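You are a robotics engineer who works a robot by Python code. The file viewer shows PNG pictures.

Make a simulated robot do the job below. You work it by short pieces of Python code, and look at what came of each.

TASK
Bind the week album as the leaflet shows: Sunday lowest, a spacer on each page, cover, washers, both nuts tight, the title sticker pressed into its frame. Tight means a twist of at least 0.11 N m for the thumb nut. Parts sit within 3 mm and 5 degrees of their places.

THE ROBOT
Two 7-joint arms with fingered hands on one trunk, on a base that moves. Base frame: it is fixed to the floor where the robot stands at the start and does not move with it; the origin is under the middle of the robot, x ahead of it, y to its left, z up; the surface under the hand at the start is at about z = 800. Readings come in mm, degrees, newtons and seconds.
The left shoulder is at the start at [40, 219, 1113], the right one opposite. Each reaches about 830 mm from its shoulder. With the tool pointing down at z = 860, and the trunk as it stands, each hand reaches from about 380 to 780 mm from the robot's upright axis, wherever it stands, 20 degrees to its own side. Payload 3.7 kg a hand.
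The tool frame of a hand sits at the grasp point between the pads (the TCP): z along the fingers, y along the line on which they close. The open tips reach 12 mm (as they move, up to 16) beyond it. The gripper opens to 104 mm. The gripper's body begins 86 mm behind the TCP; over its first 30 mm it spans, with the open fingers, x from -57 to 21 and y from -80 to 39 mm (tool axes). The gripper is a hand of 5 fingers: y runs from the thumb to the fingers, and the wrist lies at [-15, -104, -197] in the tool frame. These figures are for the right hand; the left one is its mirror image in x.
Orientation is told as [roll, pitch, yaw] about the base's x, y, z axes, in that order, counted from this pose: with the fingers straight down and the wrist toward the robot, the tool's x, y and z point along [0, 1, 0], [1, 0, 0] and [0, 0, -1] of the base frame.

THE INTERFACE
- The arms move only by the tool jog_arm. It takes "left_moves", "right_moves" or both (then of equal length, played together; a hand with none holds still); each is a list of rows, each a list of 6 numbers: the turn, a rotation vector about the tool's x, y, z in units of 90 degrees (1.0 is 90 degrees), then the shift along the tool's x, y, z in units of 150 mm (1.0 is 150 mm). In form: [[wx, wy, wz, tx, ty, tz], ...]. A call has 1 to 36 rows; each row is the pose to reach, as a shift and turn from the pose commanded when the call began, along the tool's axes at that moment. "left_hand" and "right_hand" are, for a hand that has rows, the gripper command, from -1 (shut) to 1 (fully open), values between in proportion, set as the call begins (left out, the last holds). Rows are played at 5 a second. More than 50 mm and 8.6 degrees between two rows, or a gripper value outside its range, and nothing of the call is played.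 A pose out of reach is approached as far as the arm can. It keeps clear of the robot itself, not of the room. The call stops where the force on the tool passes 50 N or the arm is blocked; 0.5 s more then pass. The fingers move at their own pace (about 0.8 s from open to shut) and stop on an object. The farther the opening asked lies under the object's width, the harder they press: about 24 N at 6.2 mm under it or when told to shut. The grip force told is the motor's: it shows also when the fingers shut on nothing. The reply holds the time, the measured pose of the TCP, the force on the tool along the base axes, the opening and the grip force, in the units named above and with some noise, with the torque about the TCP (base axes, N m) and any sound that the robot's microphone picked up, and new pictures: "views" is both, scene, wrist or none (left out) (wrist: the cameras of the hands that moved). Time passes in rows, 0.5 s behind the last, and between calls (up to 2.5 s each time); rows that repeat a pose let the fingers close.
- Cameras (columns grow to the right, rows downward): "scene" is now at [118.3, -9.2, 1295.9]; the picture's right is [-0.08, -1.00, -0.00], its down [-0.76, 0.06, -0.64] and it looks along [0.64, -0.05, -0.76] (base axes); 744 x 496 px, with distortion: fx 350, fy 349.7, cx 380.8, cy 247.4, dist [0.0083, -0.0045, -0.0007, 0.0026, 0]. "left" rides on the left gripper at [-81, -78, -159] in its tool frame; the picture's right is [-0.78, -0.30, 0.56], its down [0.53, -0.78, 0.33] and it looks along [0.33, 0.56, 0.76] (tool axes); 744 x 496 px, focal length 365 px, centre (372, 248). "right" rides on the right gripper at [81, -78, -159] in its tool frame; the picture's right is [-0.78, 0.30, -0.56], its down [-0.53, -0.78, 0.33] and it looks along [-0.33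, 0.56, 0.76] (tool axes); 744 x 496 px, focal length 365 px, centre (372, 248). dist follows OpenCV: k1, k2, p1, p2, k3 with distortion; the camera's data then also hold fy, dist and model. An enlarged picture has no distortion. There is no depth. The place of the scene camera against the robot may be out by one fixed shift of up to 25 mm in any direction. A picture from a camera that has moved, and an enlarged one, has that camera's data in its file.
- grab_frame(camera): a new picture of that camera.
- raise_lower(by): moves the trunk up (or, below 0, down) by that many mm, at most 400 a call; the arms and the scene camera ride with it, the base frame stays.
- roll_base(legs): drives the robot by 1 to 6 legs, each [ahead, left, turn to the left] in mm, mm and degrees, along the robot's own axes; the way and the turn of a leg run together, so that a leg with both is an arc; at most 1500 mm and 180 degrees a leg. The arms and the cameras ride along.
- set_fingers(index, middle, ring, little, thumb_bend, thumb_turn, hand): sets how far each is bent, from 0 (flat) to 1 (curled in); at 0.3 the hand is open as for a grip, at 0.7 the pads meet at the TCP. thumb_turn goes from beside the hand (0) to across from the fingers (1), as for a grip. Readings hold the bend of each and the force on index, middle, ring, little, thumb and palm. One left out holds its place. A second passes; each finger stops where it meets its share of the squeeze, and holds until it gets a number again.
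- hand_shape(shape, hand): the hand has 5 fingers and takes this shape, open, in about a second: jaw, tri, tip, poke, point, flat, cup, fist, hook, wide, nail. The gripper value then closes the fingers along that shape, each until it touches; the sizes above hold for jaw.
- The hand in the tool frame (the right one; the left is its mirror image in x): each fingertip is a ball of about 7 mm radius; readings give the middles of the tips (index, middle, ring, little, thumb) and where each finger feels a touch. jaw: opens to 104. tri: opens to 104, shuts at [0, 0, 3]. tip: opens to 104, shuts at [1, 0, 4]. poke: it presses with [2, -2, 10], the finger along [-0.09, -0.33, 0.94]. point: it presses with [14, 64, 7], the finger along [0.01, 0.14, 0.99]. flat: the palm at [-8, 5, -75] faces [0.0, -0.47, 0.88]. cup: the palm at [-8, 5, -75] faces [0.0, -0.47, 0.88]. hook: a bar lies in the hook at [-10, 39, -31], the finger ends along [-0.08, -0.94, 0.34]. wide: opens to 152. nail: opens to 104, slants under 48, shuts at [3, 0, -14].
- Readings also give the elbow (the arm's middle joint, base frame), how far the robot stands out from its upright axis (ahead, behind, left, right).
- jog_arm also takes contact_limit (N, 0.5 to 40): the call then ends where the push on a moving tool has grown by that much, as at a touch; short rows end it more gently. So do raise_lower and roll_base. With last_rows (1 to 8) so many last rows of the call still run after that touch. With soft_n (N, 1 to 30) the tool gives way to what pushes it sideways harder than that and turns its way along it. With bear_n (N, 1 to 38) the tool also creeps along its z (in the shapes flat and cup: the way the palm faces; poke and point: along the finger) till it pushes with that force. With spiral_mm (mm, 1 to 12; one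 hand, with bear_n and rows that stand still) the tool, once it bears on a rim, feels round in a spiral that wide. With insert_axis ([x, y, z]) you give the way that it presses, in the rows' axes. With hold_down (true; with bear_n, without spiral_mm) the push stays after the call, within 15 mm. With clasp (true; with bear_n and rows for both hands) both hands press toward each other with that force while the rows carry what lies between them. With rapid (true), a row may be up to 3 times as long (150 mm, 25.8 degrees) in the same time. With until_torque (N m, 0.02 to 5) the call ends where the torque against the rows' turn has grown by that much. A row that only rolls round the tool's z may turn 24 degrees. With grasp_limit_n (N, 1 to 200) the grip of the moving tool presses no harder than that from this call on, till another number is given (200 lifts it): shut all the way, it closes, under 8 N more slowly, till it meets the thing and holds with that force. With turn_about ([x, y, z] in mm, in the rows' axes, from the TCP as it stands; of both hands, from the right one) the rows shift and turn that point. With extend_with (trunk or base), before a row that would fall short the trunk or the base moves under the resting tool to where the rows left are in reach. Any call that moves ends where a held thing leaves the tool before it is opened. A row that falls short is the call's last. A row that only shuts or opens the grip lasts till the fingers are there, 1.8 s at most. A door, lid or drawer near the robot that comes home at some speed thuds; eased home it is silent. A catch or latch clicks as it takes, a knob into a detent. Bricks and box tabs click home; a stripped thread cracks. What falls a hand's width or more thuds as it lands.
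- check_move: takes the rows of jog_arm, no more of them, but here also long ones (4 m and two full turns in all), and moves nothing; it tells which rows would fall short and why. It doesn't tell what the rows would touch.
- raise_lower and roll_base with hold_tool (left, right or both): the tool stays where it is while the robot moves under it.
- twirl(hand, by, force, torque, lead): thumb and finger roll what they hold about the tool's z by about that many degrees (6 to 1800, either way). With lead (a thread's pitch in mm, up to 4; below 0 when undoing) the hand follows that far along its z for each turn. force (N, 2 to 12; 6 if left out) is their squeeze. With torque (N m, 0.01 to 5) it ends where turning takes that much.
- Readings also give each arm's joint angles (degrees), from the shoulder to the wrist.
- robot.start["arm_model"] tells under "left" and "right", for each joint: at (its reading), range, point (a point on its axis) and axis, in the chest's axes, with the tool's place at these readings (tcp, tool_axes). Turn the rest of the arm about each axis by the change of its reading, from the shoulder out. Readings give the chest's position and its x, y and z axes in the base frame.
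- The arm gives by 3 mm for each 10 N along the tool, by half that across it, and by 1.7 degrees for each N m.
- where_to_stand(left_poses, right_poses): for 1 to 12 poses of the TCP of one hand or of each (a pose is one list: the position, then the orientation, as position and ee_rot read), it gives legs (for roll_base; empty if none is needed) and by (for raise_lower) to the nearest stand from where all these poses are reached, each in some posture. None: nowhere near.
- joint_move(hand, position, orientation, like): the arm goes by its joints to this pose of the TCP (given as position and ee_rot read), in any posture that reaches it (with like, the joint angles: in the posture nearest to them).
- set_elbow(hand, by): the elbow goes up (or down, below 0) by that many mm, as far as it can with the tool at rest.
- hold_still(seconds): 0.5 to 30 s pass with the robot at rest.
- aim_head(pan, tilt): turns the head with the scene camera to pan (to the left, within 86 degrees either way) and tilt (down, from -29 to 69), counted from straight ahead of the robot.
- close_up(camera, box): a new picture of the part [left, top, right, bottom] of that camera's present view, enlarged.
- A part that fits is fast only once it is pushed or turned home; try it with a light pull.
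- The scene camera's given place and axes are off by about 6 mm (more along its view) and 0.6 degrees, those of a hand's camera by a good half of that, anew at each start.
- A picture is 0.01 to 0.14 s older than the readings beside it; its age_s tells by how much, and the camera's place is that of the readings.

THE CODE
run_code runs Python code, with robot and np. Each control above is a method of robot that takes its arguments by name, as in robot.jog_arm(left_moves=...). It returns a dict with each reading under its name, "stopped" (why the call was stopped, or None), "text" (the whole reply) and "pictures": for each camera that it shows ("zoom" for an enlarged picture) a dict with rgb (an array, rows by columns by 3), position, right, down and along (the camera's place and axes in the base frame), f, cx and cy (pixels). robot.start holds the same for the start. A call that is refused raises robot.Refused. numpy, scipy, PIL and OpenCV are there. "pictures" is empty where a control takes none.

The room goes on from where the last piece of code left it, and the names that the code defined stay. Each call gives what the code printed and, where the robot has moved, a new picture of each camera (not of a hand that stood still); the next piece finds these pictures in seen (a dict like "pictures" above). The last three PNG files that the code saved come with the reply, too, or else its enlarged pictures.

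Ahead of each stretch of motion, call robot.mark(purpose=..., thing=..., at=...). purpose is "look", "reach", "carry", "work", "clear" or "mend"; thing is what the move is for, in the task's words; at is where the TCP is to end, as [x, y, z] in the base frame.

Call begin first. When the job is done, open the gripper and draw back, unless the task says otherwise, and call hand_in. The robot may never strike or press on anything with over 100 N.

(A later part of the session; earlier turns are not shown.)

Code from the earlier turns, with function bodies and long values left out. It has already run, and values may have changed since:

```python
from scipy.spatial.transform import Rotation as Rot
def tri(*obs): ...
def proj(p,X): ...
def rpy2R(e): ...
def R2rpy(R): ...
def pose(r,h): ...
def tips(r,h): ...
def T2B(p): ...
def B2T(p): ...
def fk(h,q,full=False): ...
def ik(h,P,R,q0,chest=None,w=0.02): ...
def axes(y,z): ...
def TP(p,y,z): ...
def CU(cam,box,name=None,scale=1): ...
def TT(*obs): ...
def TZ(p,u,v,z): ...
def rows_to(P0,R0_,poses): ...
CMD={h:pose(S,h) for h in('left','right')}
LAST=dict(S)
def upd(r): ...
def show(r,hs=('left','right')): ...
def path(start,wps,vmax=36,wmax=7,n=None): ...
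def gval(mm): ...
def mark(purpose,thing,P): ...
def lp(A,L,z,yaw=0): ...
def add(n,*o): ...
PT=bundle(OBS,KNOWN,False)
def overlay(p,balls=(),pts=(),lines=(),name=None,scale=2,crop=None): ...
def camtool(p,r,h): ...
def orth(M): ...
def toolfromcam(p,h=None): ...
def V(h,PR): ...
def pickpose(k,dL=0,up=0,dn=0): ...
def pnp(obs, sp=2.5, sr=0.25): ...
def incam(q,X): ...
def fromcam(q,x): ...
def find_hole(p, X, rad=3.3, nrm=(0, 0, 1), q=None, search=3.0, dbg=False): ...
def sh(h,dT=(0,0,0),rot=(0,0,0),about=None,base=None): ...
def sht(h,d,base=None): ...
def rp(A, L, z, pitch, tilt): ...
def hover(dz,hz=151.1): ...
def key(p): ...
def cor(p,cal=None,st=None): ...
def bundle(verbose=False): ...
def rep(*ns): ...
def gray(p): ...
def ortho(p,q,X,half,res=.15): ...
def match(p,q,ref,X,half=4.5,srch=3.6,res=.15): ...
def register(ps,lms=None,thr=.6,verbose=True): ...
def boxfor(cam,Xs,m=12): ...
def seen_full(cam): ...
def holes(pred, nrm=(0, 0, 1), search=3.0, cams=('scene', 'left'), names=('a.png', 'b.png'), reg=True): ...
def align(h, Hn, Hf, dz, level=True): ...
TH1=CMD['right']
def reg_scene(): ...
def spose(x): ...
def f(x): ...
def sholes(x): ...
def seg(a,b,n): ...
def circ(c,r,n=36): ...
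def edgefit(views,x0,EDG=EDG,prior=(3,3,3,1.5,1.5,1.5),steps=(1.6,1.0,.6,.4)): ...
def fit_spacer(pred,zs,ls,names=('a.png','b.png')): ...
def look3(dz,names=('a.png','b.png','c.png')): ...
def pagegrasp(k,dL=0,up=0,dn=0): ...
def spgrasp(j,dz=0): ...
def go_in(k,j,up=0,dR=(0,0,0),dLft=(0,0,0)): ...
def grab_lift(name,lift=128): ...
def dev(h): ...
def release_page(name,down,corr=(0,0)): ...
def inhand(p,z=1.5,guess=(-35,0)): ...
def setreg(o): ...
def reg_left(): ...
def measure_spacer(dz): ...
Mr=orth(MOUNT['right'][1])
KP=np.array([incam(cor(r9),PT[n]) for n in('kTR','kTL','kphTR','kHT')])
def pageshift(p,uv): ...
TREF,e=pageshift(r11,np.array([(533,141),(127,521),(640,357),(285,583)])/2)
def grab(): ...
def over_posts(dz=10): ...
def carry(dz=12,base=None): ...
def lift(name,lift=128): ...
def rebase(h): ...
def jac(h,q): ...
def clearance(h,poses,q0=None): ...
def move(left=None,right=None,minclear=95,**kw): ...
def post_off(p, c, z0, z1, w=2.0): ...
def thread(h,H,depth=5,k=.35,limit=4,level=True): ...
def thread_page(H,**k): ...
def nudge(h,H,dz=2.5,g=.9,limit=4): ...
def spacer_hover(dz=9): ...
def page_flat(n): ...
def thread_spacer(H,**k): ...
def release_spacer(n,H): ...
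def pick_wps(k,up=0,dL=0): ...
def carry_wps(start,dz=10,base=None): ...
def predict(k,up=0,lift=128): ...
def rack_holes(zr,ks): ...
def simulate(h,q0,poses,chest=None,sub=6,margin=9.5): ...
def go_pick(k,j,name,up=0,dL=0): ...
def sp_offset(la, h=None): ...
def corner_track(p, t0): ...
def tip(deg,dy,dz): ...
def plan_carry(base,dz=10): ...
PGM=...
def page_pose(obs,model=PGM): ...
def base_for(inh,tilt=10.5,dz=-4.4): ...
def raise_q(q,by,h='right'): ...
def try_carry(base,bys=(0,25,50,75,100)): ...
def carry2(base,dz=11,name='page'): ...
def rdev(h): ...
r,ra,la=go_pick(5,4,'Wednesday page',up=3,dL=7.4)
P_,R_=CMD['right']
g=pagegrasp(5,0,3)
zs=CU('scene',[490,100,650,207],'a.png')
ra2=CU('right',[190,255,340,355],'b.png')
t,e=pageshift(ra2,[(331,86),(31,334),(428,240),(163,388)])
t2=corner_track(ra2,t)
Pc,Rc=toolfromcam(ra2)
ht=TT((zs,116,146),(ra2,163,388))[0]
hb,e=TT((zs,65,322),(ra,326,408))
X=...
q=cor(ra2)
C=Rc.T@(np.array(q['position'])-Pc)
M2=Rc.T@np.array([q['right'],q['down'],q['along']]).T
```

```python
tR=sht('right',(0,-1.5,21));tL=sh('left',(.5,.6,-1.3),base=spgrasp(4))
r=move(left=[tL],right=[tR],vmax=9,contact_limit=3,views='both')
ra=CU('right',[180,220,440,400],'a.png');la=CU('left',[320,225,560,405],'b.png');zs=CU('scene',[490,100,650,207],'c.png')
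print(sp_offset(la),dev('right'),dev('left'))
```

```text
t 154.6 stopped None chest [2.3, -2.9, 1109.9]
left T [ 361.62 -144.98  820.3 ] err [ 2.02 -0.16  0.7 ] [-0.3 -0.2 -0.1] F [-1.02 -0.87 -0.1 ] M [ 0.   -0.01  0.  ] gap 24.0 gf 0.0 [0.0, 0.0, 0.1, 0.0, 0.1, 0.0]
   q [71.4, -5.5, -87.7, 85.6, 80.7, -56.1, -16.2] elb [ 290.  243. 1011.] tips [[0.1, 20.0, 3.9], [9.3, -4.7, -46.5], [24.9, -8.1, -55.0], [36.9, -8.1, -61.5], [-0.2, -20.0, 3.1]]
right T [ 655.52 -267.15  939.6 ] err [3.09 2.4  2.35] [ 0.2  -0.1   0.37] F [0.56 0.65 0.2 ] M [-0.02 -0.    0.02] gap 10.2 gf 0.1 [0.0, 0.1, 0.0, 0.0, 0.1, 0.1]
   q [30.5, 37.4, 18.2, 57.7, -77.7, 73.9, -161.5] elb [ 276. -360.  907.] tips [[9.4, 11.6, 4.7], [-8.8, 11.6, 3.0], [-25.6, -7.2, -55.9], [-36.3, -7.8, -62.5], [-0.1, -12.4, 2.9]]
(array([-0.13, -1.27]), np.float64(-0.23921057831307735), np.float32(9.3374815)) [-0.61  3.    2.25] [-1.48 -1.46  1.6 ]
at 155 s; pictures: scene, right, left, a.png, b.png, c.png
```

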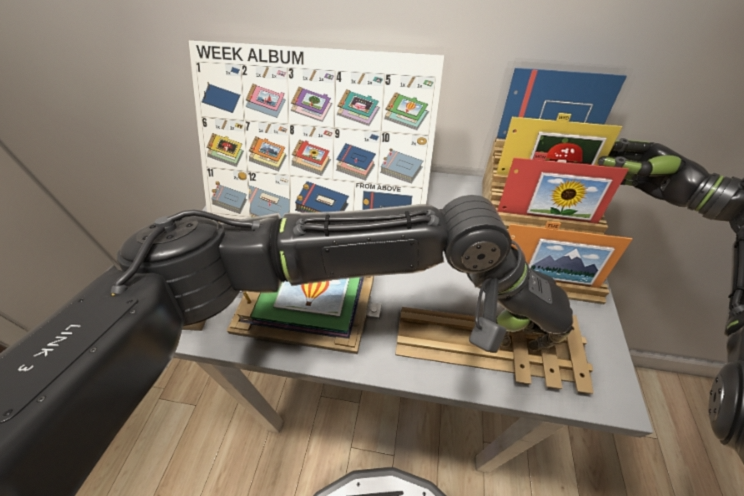

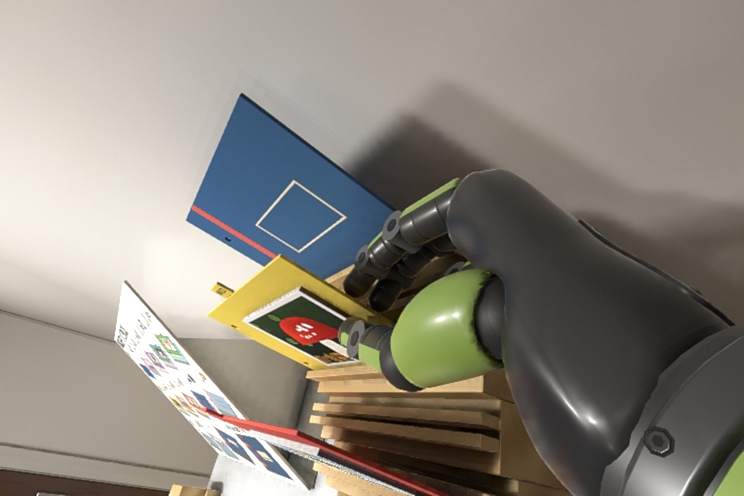

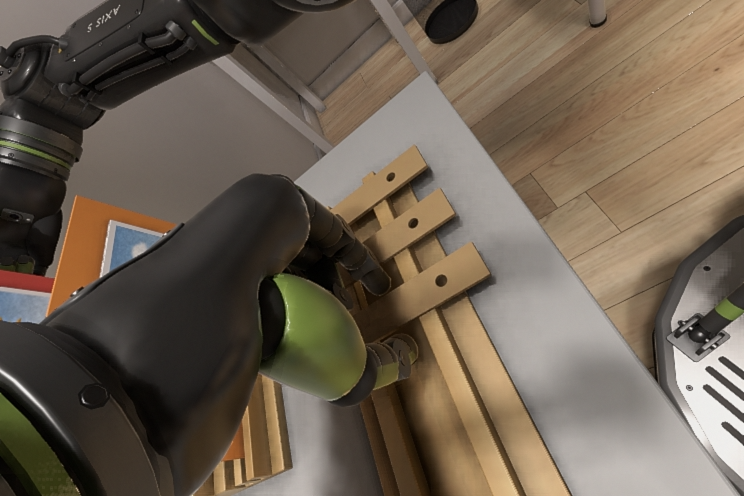

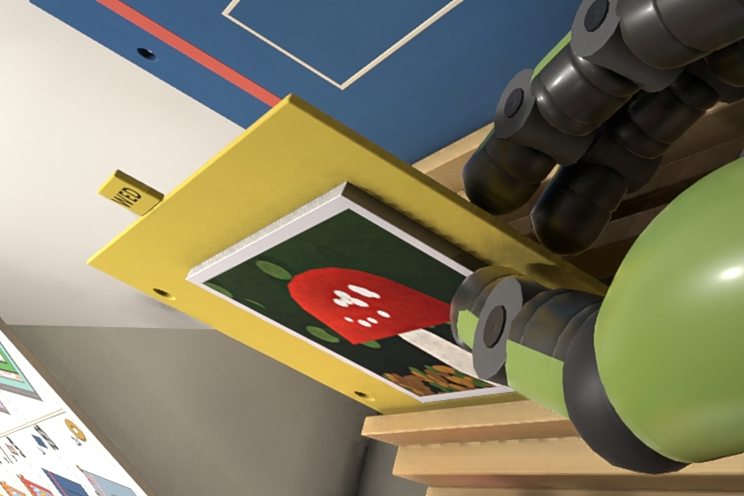

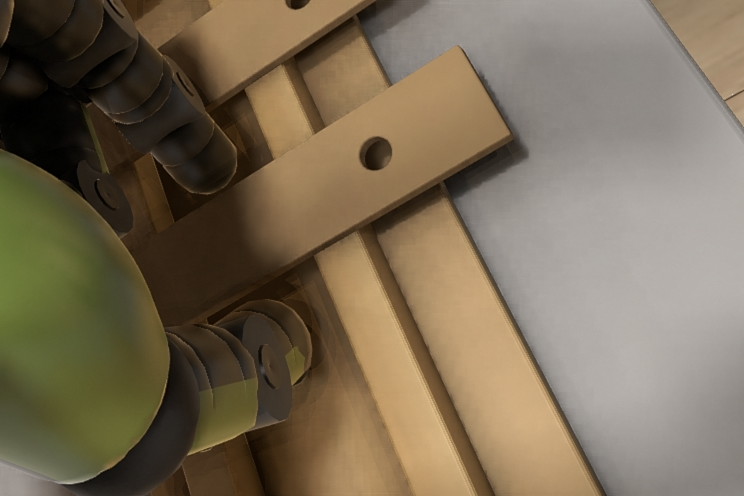

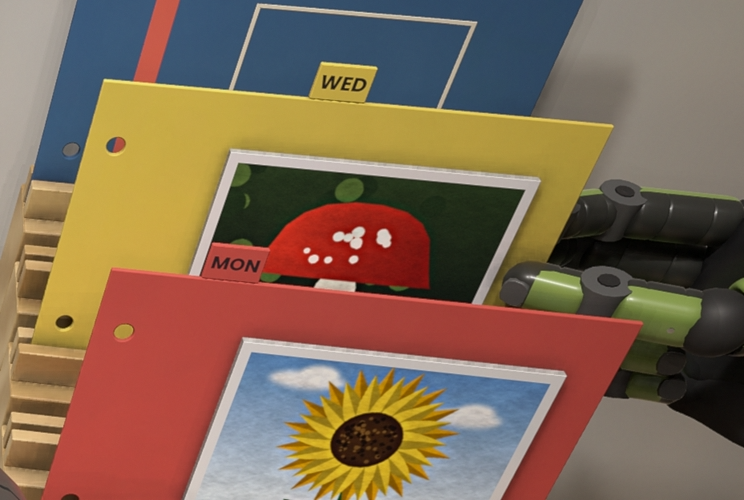

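```python
Pc,Rc=toolfromcam(ra);print(B2T(Pc))
for o in [((zs,613,126),(ra,289,99)),((zs,116,146),(ra,164,294)),((zs,65,322),(ra,365,396))]:
    X,e=TT(*o);print(X,e,Rc.T@(T2B(X)-Pc))
```

```text
[ 654.09 -265.61  941.41]
[ 660.1  -272.7   993.39] [0.04 0.04] [52.36 -1.4  -6.69]
[ 659.09 -117.69  971.98] [0.29 0.29] [ 29.89   1.44 148.14]
[ 649.19 -117.54  902.86] [0.19 0.19] [-39.94   1.37 147.78]
at 155 s; pictures: none, as the robot has not moved
```

```python
t=sh('left',(0,0,1.2))
r=move(left=[t]*3,right=[CMD['right']]*3,raw=True,lg=0,rg=0)
w=r['left_fingertips'][0][1]-r['left_fingertips'][4][1]
ok=r['right_finger_gap']<6 and 27<w<34 and r['right_finger forces'][4]>5 and r['left_finger forces'][4]>3
print(ok,w)
if ok:
    r=lift('Wednesday page');print(r['stopped'],B2T(r['right_position']),B2T(r['right_elbow']),r['right_finger forces'],r['left_finger forces'])
    zs=CU('scene',[480,0,700,147],'a.png');ra=CU('right',[180,220,440,400],'b.png')
```

```text
t 155.7 stopped None chest [2.1, -2.7, 1109.9]
left T [ 361.63 -144.57  822.8 ] err [2.03 0.25 2.  ] [-0.3 -0.2 -0.1] F [-0.75 -0.29  0.  ] M [-0.01 -0.02  0.02] gap 15.4 gf 8.6 [8.3, 0.0, 0.0, 0.0, 8.3, 0.0]
   q [71.5, -5.5, -87.6, 85.9, 80.7, -56.2, -16.0] elb [ 287.  245. 1012.] tips [[0.1, 14.0, 3.8], [9.0, -4.2, -51.1], [24.6, -7.1, -59.4], [35.8, -8.3, -65.5], [-0.1, -15.9, 3.1]]
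right T [ 655.18 -267.02  940.  ] err [2.75 2.53 2.75] [ 0.1  -0.1   0.49] F [-0.85  0.51 -0.1 ] M [ 0.01 -0.03 -0.04] gap 0.8 gf 15.8 [6.1, 5.2, 0.0, 0.0, 12.2, 0.0]
   q [30.4, 37.4, 18.2, 57.7, -77.7, 74.0, -161.5] elb [ 276. -360.  907.] tips [[7.4, 5.2, 4.2], [-8.9, 4.7, 2.9], [-24.7, -6.9, -57.7], [-35.8, -7.3, -63.4], [0.0, -6.9, 1.8]]
  >> left_touch: [[0.0, 8.9, 3.6], -, -, -, [0.0, -10.7, 2.9]]
  >> right_touch: [[8.5, 1.1, 3.9], [-9.4, 1.4, 2.6], -, -, [0.0, -1.1, 2.2]]
True 29.9
None [ 674.04 -268.81 1065.1 ] [ 305.54 -381.9   956.2 ] [6.3, 6.5, 0.0, 0.0, 12.9, 0.0] [8.4, 0.1, 0.1, 0.0, 8.2, 0.1]
at 158 s; pictures: scene, right, left, a.png, b.png
```

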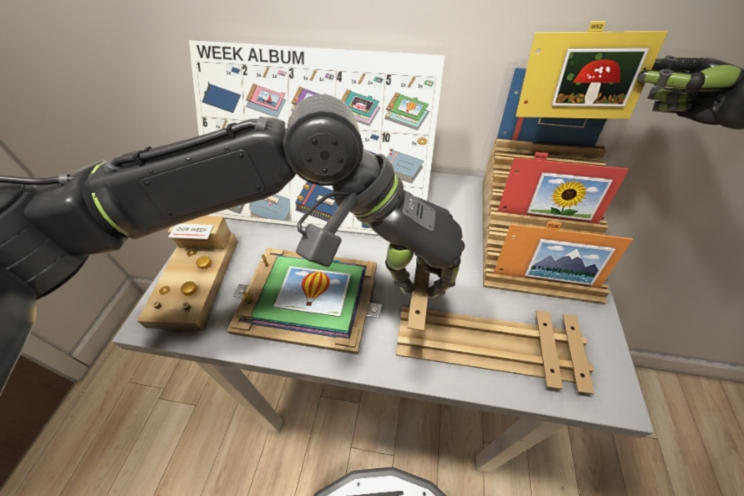

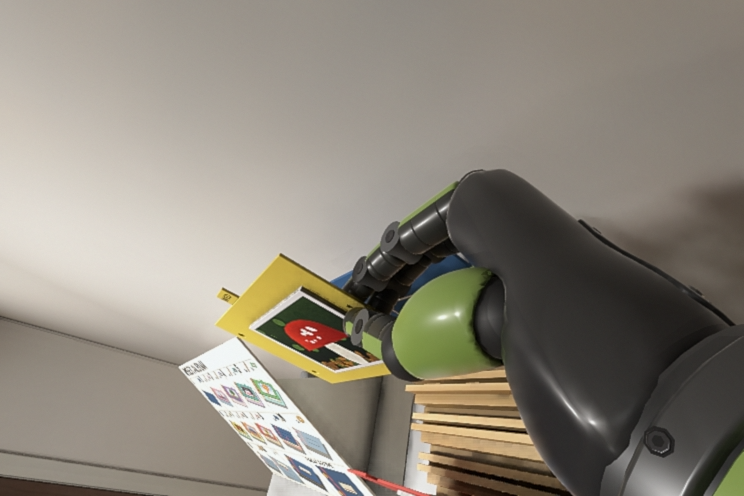

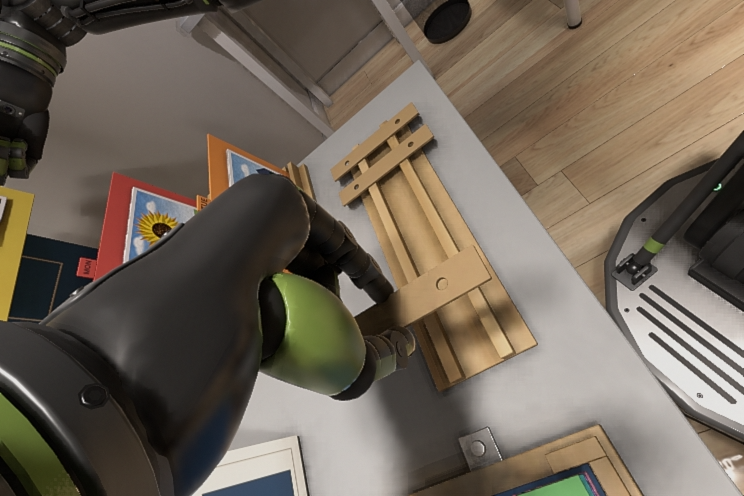

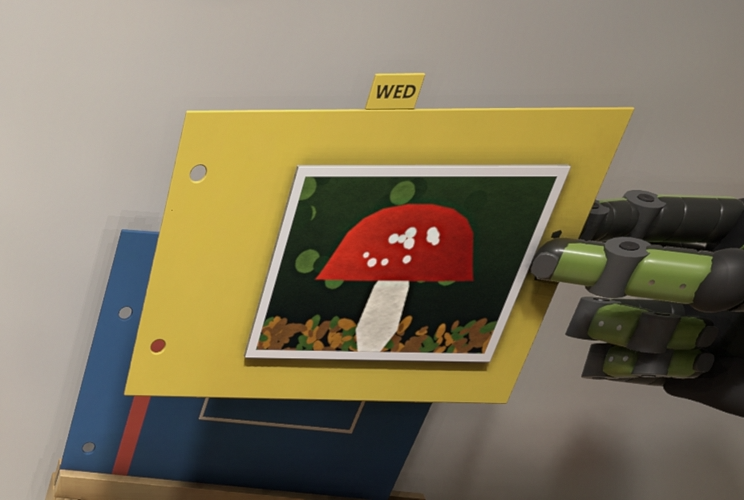

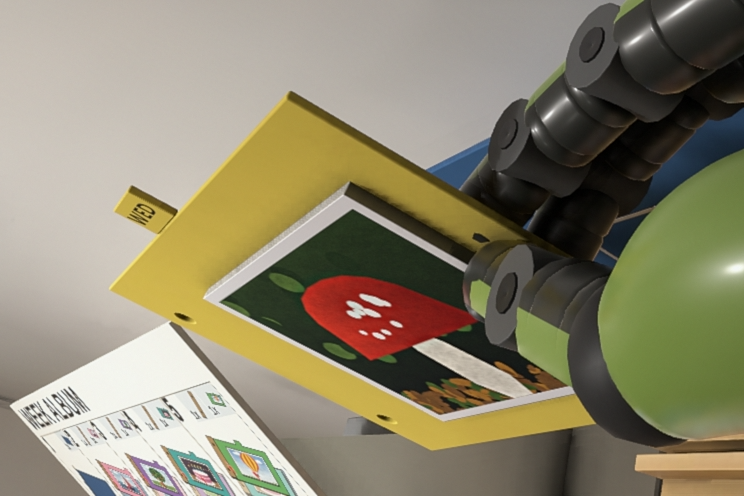

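```python
print(PGM)
obs=[(zs,'TL',187,111),(zs,'TR',634,108),(zs,'BR',506,403),(zs,'BL',125,395),(zs,'HT',198,173),(zs,'HB',158,346),
     (ra,'TR',288,95),(ra,'TL',109,288),(ra,'BL',431,449),(ra,'HT',185,318),(ra,'HB',387,419)]
try:
    inh=page_pose(obs);print(inh[0],Rot.from_matrix(inh[1]).as_rotvec())
    base=base_for(inh);print(B2T(base[0]),B2T(TH1[0]),B2T(np.degrees(Rot.from_matrix(base[1]@TH1[1].T).as_rotvec())))
except KeyError as e: print('key',e)
```

```text
{'TR': (57.5, -155.2, 0), 'TL': (57.5, 10, 0), 'hf': (35, 0, 0), 'hn': (-35, 0, 0), 'phTR': (37.75, -139.6, 2.8), 'phTL': (37.75, -37.8, 2.8), 'phBL': (-37.75, -37.8, 2.8), 'BL': (-57.5, 10, 0), 'BR': (-57.5, -155.2, 0)}
key 'HT'
at 158 s; pictures: none, as the robot has not moved
```

```python
obs=[(p,{'HT':'hf','HB':'hn'}.get(n,n),u,v) for p,n,u,v in obs]
inh=page_pose(obs);print(inh[0],np.degrees(Rot.from_matrix(inh[1]).as_rotvec()))
base=base_for(inh);print(B2T(base[0]),B2T(TH1[0]),B2T(np.degrees(Rot.from_matrix(base[1]@TH1[1].T).as_rotvec())))
```

```text
res 1.9 [ -4.91   0.59 -10.65   0.42   0.98   3.     0.26   1.2   -0.59]
[-11.23  -3.39 150.43] [90.39 -1.59  3.13]
[389.52 108.83 883.33] [386.05 109.15 882.63] [-0.94 -1.06 -0.98]
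at 158 s; pictures: none, as the robot has not moved
```

```python
H=carry2(base,dz=11,name='Wednesday page')
```

```text
gap [213. 184. 148. 112. 120. 127. 132. 135. 135. 135. 133. 131. 128. 125. 123.]
clear 164 [ 42.  45. -25. 131. -95.  87. -10.] [ 306. -377.  952.]
every row is in reach
None [42.0, 44.8, -24.6, 130.0, -95.0, 87.9, -10.3] [ 304.58 -376.68  950.4 ]
elbow by 45 clear 120 [  39.   38.  -54.  124. -120.   67.   -6.] [ 303. -338.  919.]
t 165.0 stopped None chest [2.1, 0.5, 1112.7]
right T [393.02 108.78 899.2 ] err [ 3.49 -0.05  0.47] [-0.06 -0.09  0.31] F [-0.75 -0.29 -0.6 ] M [-0.03 -0.03 -0.01] gap 0.4 gf 16.2 [6.4, 6.3, 0.1, 0.1, 12.4, 0.0]
   q [42.7, 36.8, -50.8, 125.7, -116.7, 72.3, -4.7] elb [ 317. -332.  926.] tips [[7.4, 5.2, 4.2], [-8.0, 4.7, 3.3], [-25.6, -4.0, -66.2], [-37.0, -6.3, -70.5], [0.0, -6.9, 1.8]]
  >> left_touch: [[-1.2, 9.3, 4.1], -, -, -, [-1.2, -9.5, 3.1]]
  >> right_touch: [[8.6, -0.1, 3.9], [-7.7, -0.6, 2.8], -, -, [0.0, -0.4, 2.2]]
scene reg [ 0.05  0.05  0.   -0.    0.   -0.  ] {'c1': 0.4, 'c2': 0.1, 'c3': 0.1, 'jNL': 0.4}
left reg [ 0.04  0.01  0.93 -0.03 -0.06 -0.03] {'screwL': 0.1, 'plNL': 0.1, 'plFL': 0.4, 'c1': 2.7, 'c2': 0.1, 'c3': 0.1, 'jNL': 0.3, 'pegR': 0.2, 'nn': 0.1, 'nf': 0.1, 'stNR': 0.1}
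hole [353.76 257.24 869.79] [0.08 0.08]
hole [423.8  256.59 870.19] [0.13 0.13]
[[-1.93  0.09  7.32]
 [-1.91 -0.16  7.72]] [-0.21  0.55  0.37]
at 165 s; pictures: scene, right, left, a.png, b.png
```

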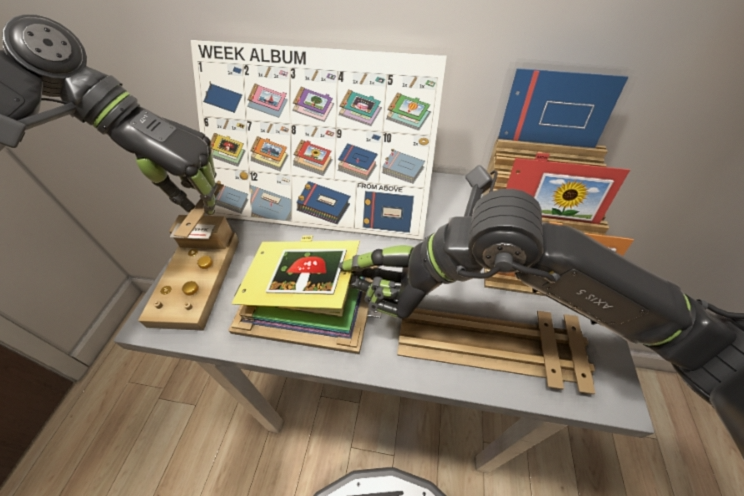

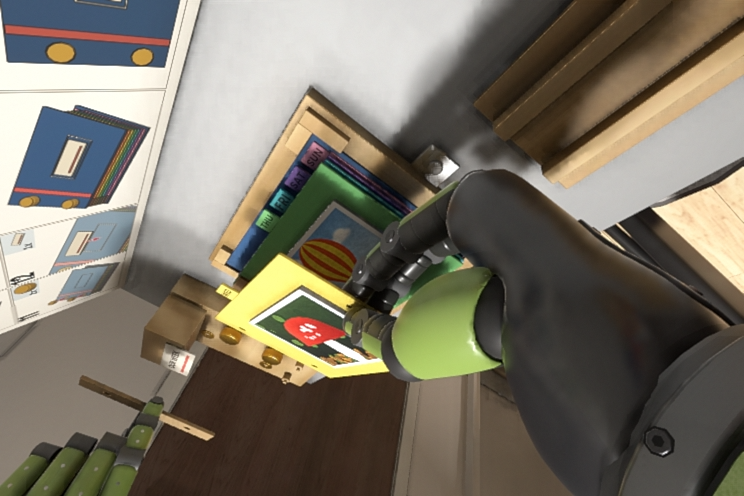

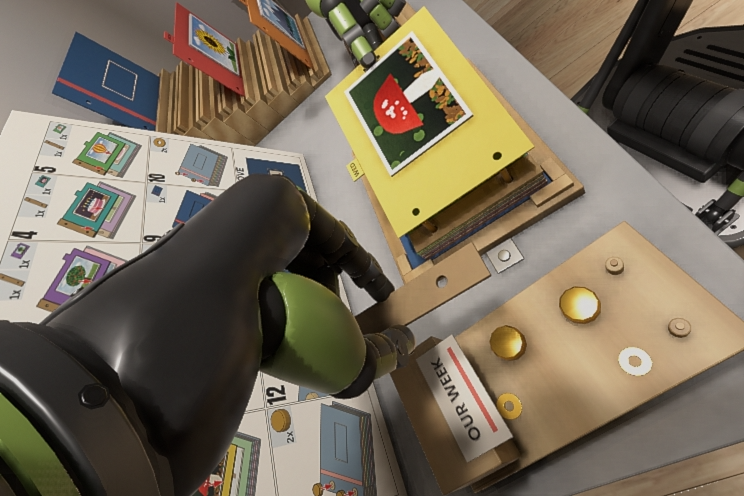

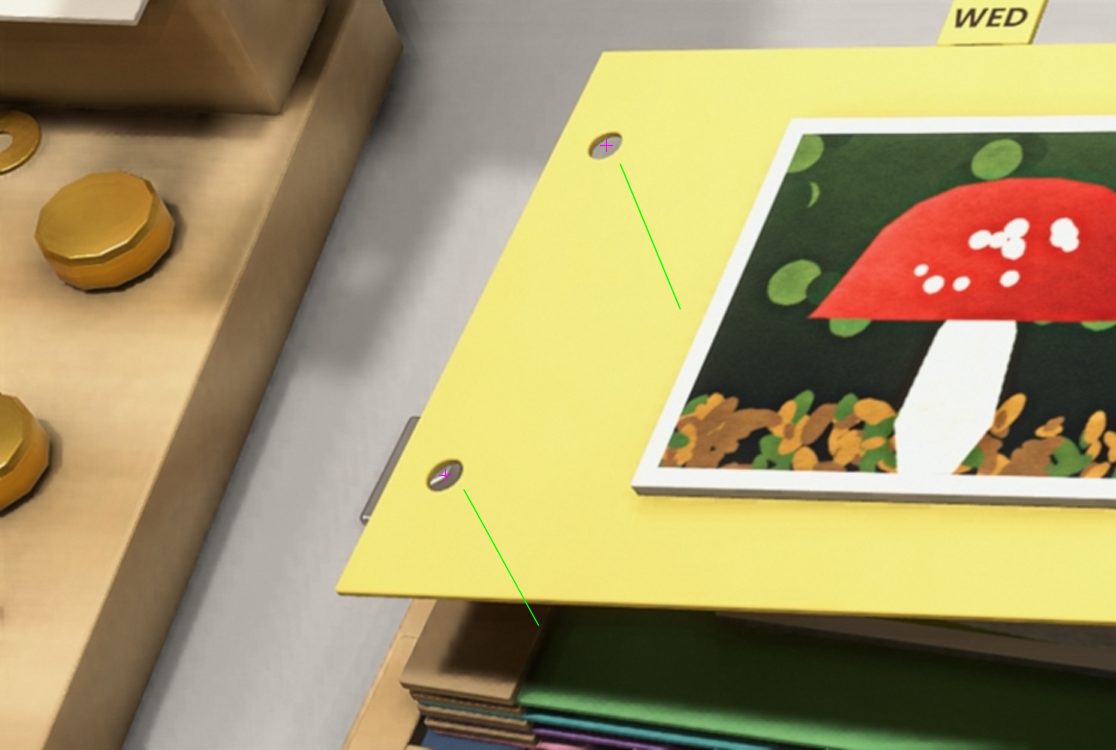

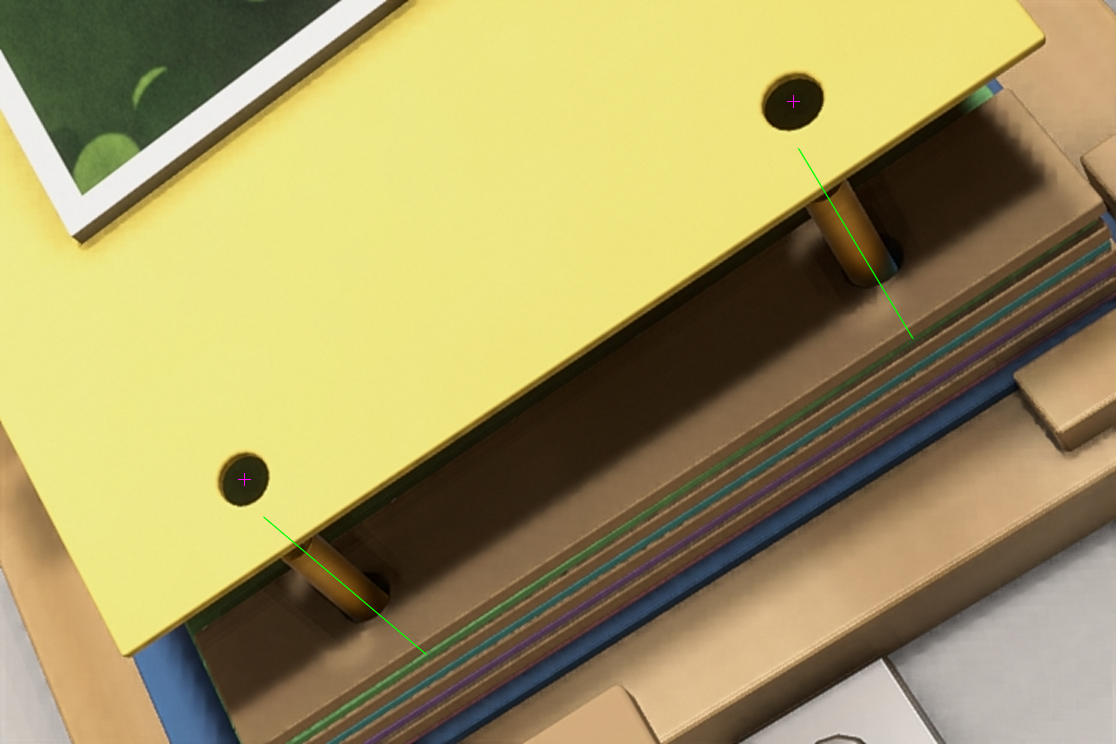

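```python
H=thread_page(H)
```

```text
shift [1.85 0.23 0.  ] yaw 0.2 pitch 0.32 len 70.05
None [396.25 109.46 887.5 ] [ 0.22  0.36 -0.1 ] [ 309.76 -332.5   924.2 ]
scene reg [ 0.05  0.05  0.01 -0.    0.   -0.  ] {'c1': 0.3, 'c2': 0.1, 'c3': 0.2, 'jNL': 0.4}
left reg [ 0.01 -0.09  0.9  -0.04 -0.06 -0.04] {'screwL': 0.0, 'plNL': 0.1, 'plFL': 0.3, 'c1': 3.1, 'c2': 0.2, 'c3': 0.1, 'jNL': 0.7, 'pegR': 0.2, 'nn': 0.1, 'nf': 0.1, 'stNR': 0.0}
hole [355.28 257.51 857.86] [0.15 0.15]
hole [425.38 256.9  857.65] [0.18 0.18]
[[-0.41  0.36 -4.61]
 [-0.33  0.15 -4.82]] [0.48 0.98 1.1 ]
at 167 s; pictures: scene, right, a.png, b.png
```

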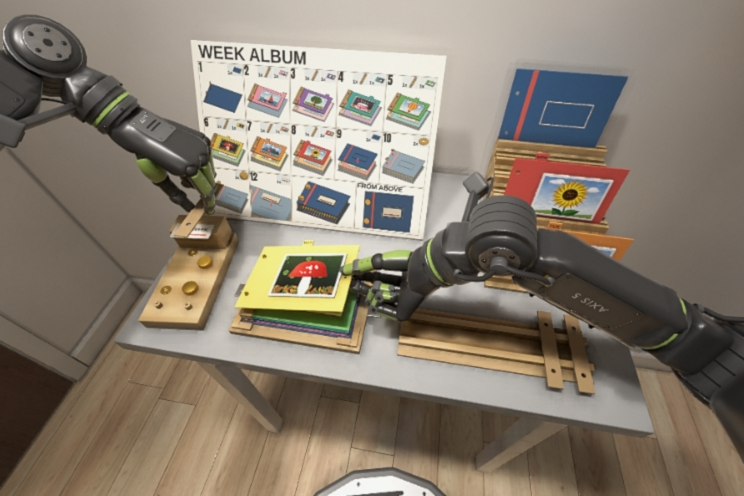

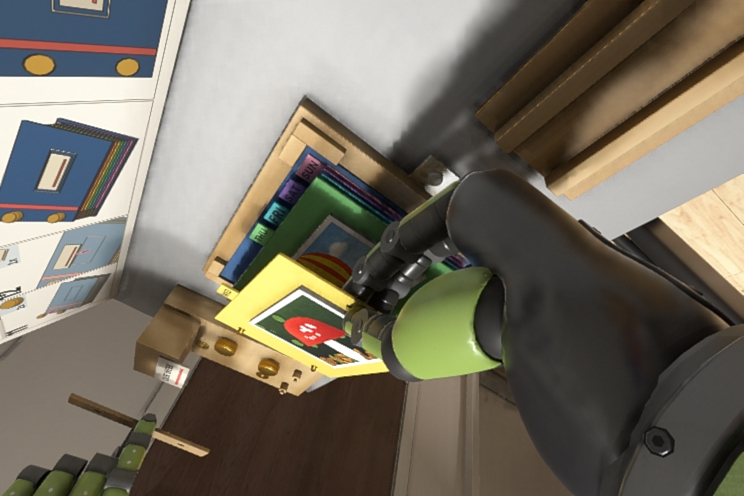

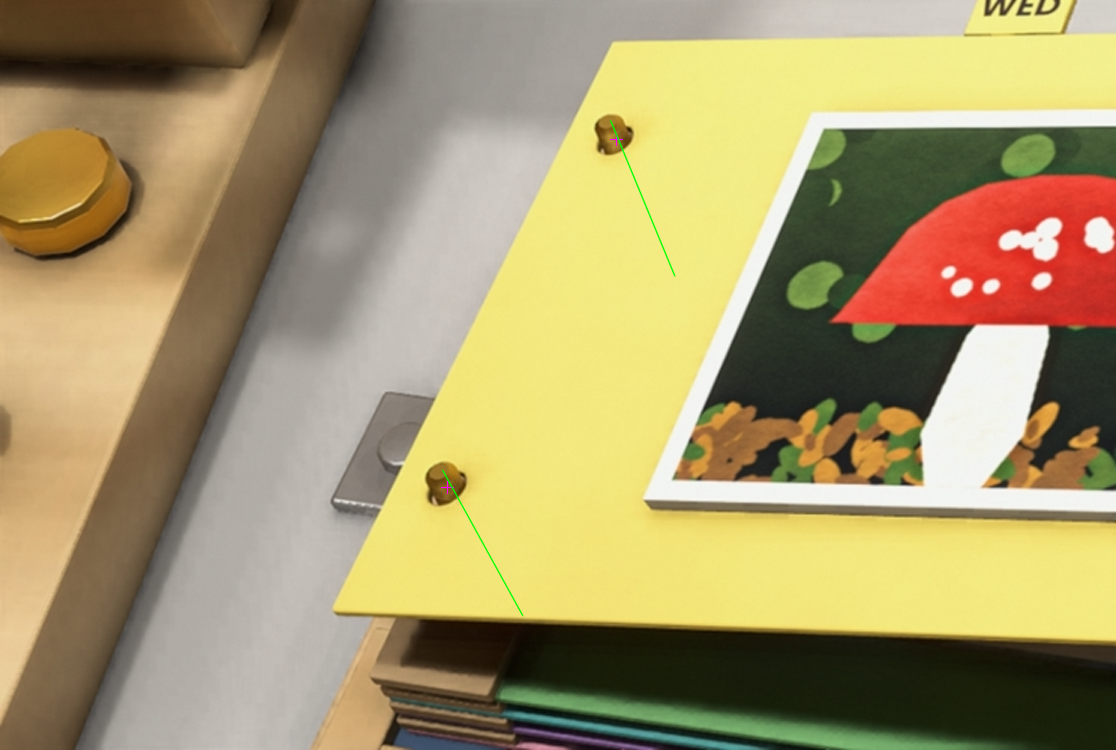

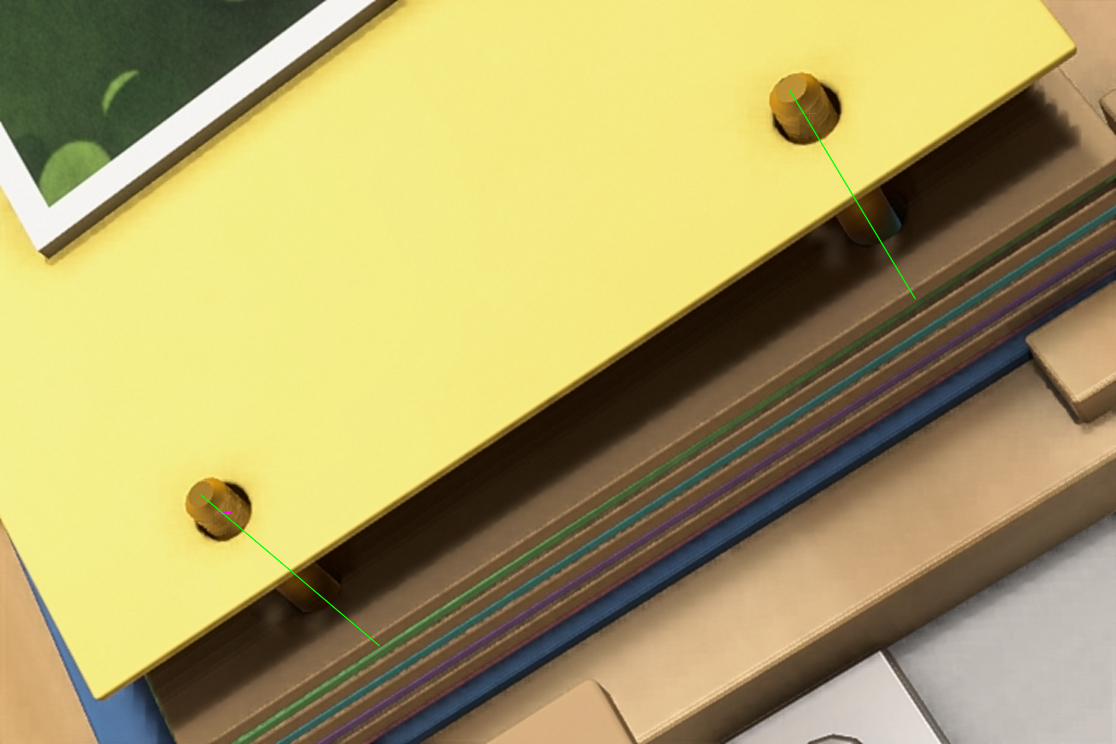

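```python
r=release_page('Wednesday page',18,(0.2,-.3));_=look3(-22)
```

```text
None [393.7  108.53 868.4 ] [ 0.41 -0.   -1.2 ] [ 304.18 -337.46  915.6 ]
t 170.0 stopped None chest [1.8, 0.1, 1112.7]
right T [396.11  76.69 871.8 ] err [ 3.84 -0.08  0.5 ] [-0.12  0.22  0.14] F [ 1.26 -0.1  -0.1 ] M [-0.03  0.02  0.  ] gap 9.4 gf 0.0 [0.0, 0.1, 0.0, 0.1, 0.0, 0.0]
   q [37.6, 43.3, -49.8, 126.0, -114.6, 67.2, -10.2] elb [ 292. -365.  929.] tips [[8.1, 11.0, 3.7], [-7.6, 11.1, 4.5], [-24.7, -5.3, -60.7], [-36.6, -6.9, -66.7], [0.1, -11.7, 2.2]]
  >> left_touch: [[-0.8, 9.8, 4.3], -, -, -, [-1.1, -10.5, 2.4]]
at 170 s; pictures: scene, right, a.png, b.png, c.png
```

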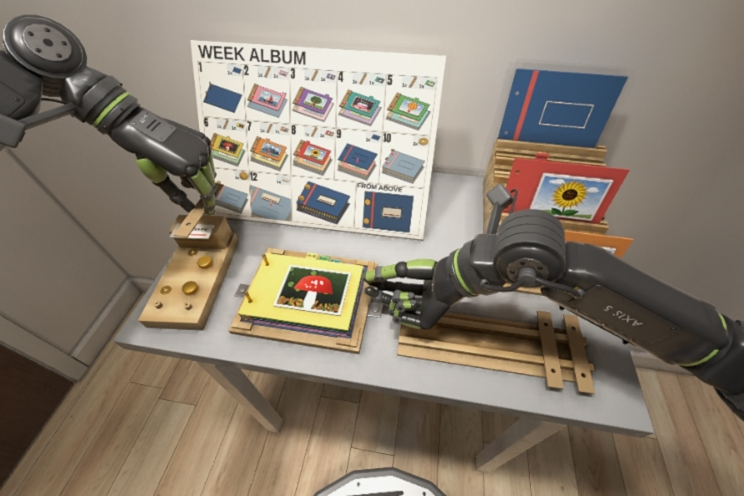

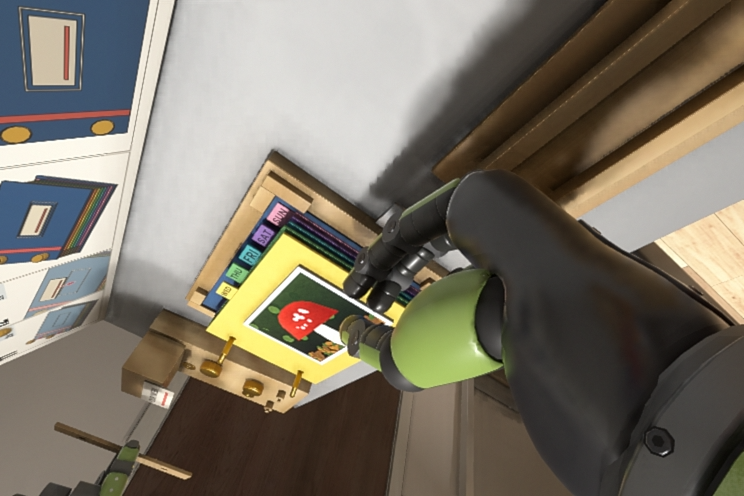

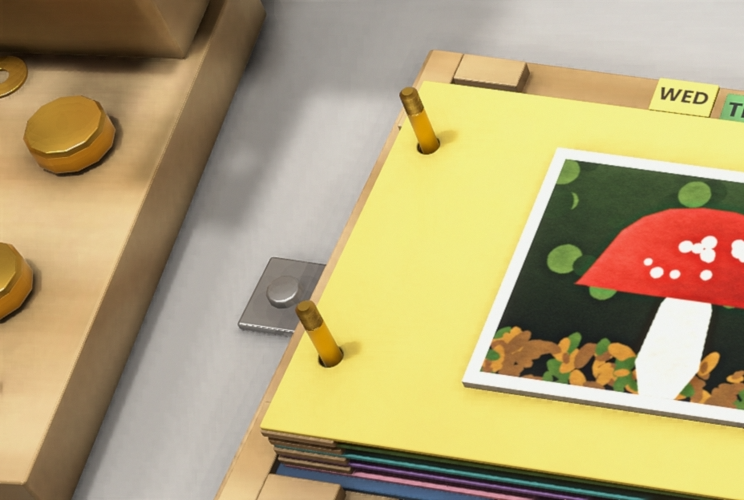

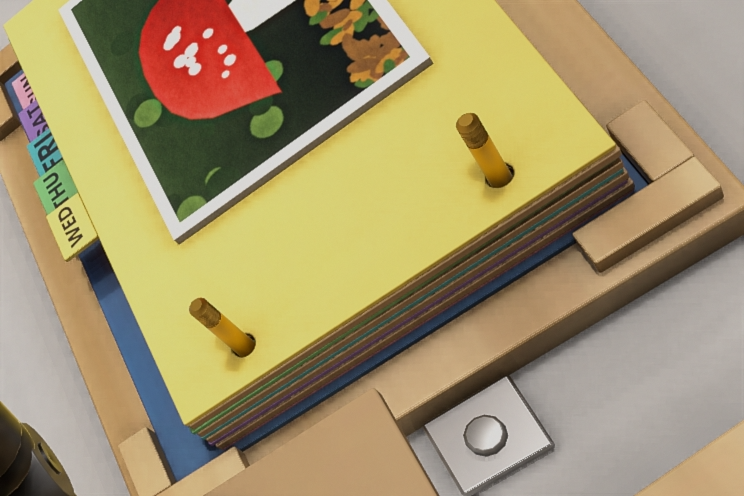

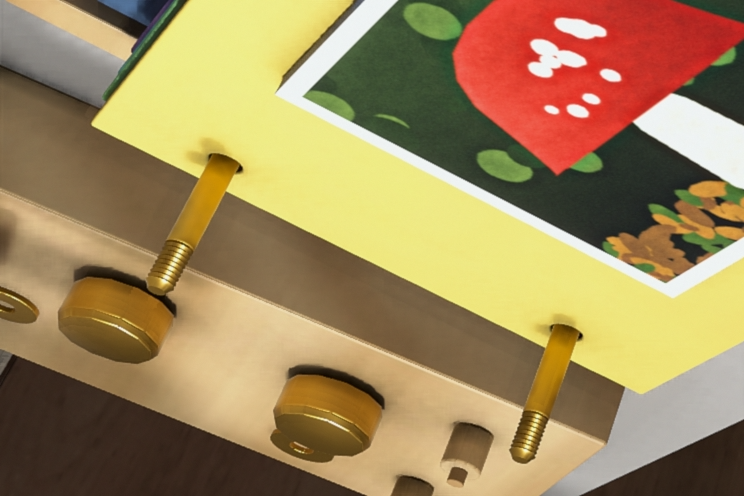

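```python
H=spacer_hover();print(rdev('left'))
```

```text
in hand [ 1.15 -1.27]
None [388.82 253.5  874.4 ]
left reg [ 0.54  0.11  1.2  -0.01 -0.02 -0.03] {'screwL': 0.2, 'plNL': 0.7, 'c1': 1.7, 'c2': 0.4, 'c3': 0.3, 'jNL': 1.1}
scene reg [ 0.03  0.05 -0.   -0.    0.   -0.  ] {'c1': 0.2, 'c2': 0.0, 'c3': 0.2, 'jNL': 0.3}
hole tri [-0.98 -2.2  10.23] [0.3 0.3] fit [389.25 254.81 872.54   1.79   0.69  -0.03] med 0.05
[[-1.43 -2.32 10.49]
 [-1.46 -1.96  9.66]]
[-0.28 -1.88  1.83]
[-0.05  0.02 -0.  ]
at 172 s; pictures: scene, left, c.png, a.png, b.png
```

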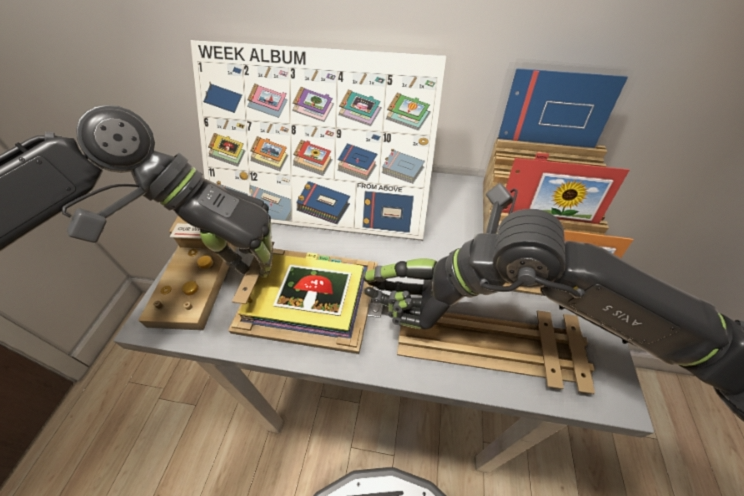

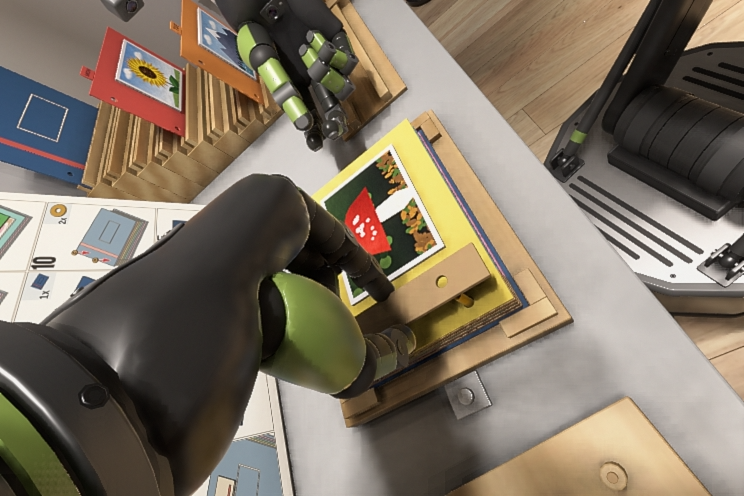

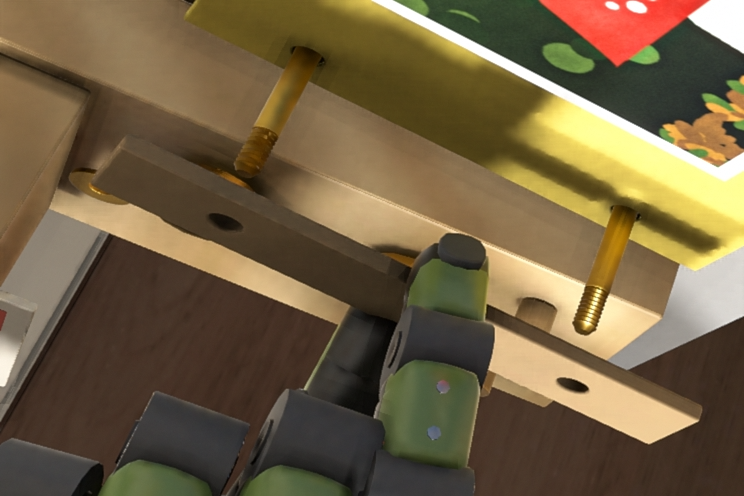

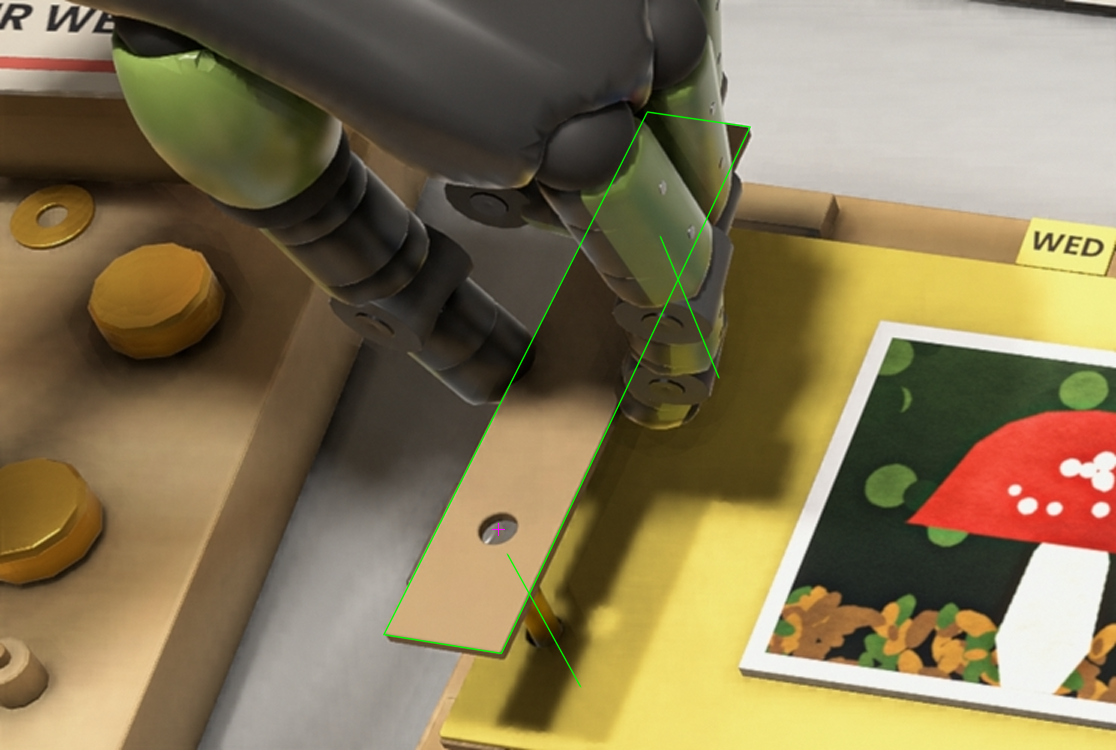

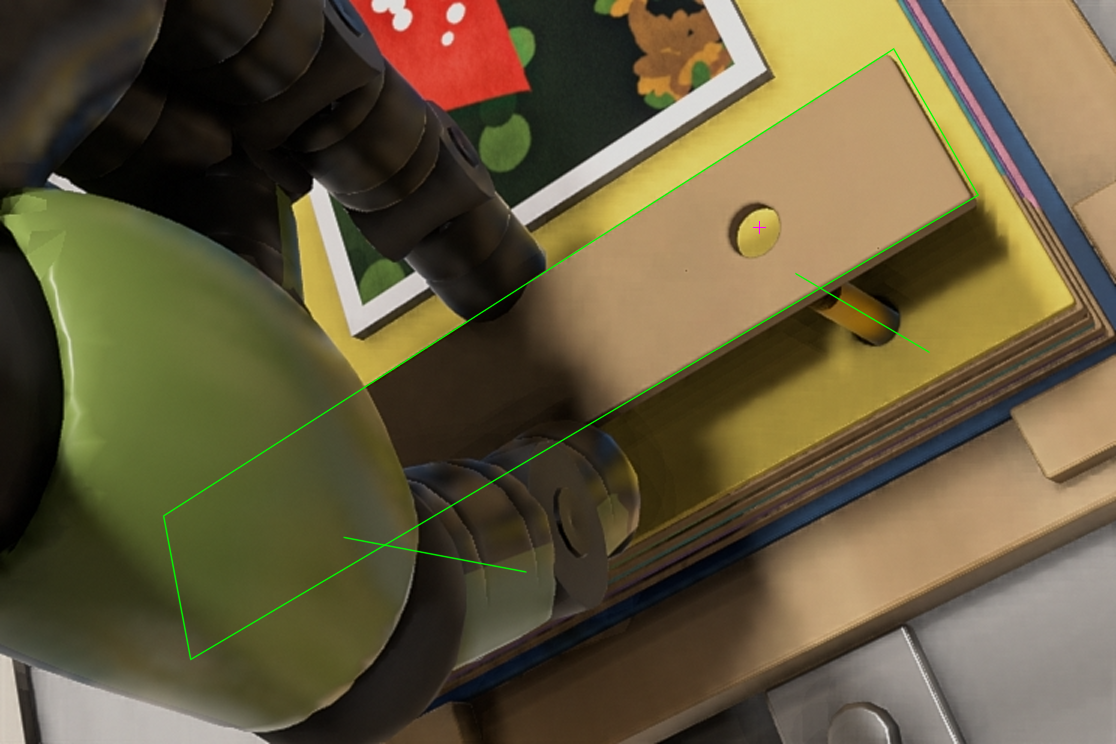

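```python
H=thread_spacer(H+[.2,0,0],k=.35)
```

```text
shift [1.15 1.48 0.  ] yaw -0.3 pitch -0.69 len 70.0
None [391.65 255.42 856.4 ] [-0.17  0.68 -0.3 ]
left reg [ 0.16  0.74 -0.68 -0.14 -0.13 -0.05] {'screwL': 0.6, 'plNL': 0.3, 'c1': 1.9, 'c2': 0.2, 'c3': 0.3, 'jNL': 1.9}
scene reg [-0.    0.05 -0.02 -0.01 -0.    0.  ] {'c1': 0.2, 'c2': 0.2, 'c3': 0.1, 'jNL': 0.4}
hole tri [ 0.34  0.66 -8.66] [0.26 0.26] fit [391.1  256.89 854.37   1.77  -1.04  -1.54] med 0.08
[[ 0.44  0.68 -8.73]
 [ 0.38 -0.8  -7.46]]
[ 1.42 -1.44 -0.72]
at 173 s; pictures: scene, left, c.png, a.png, b.png
```

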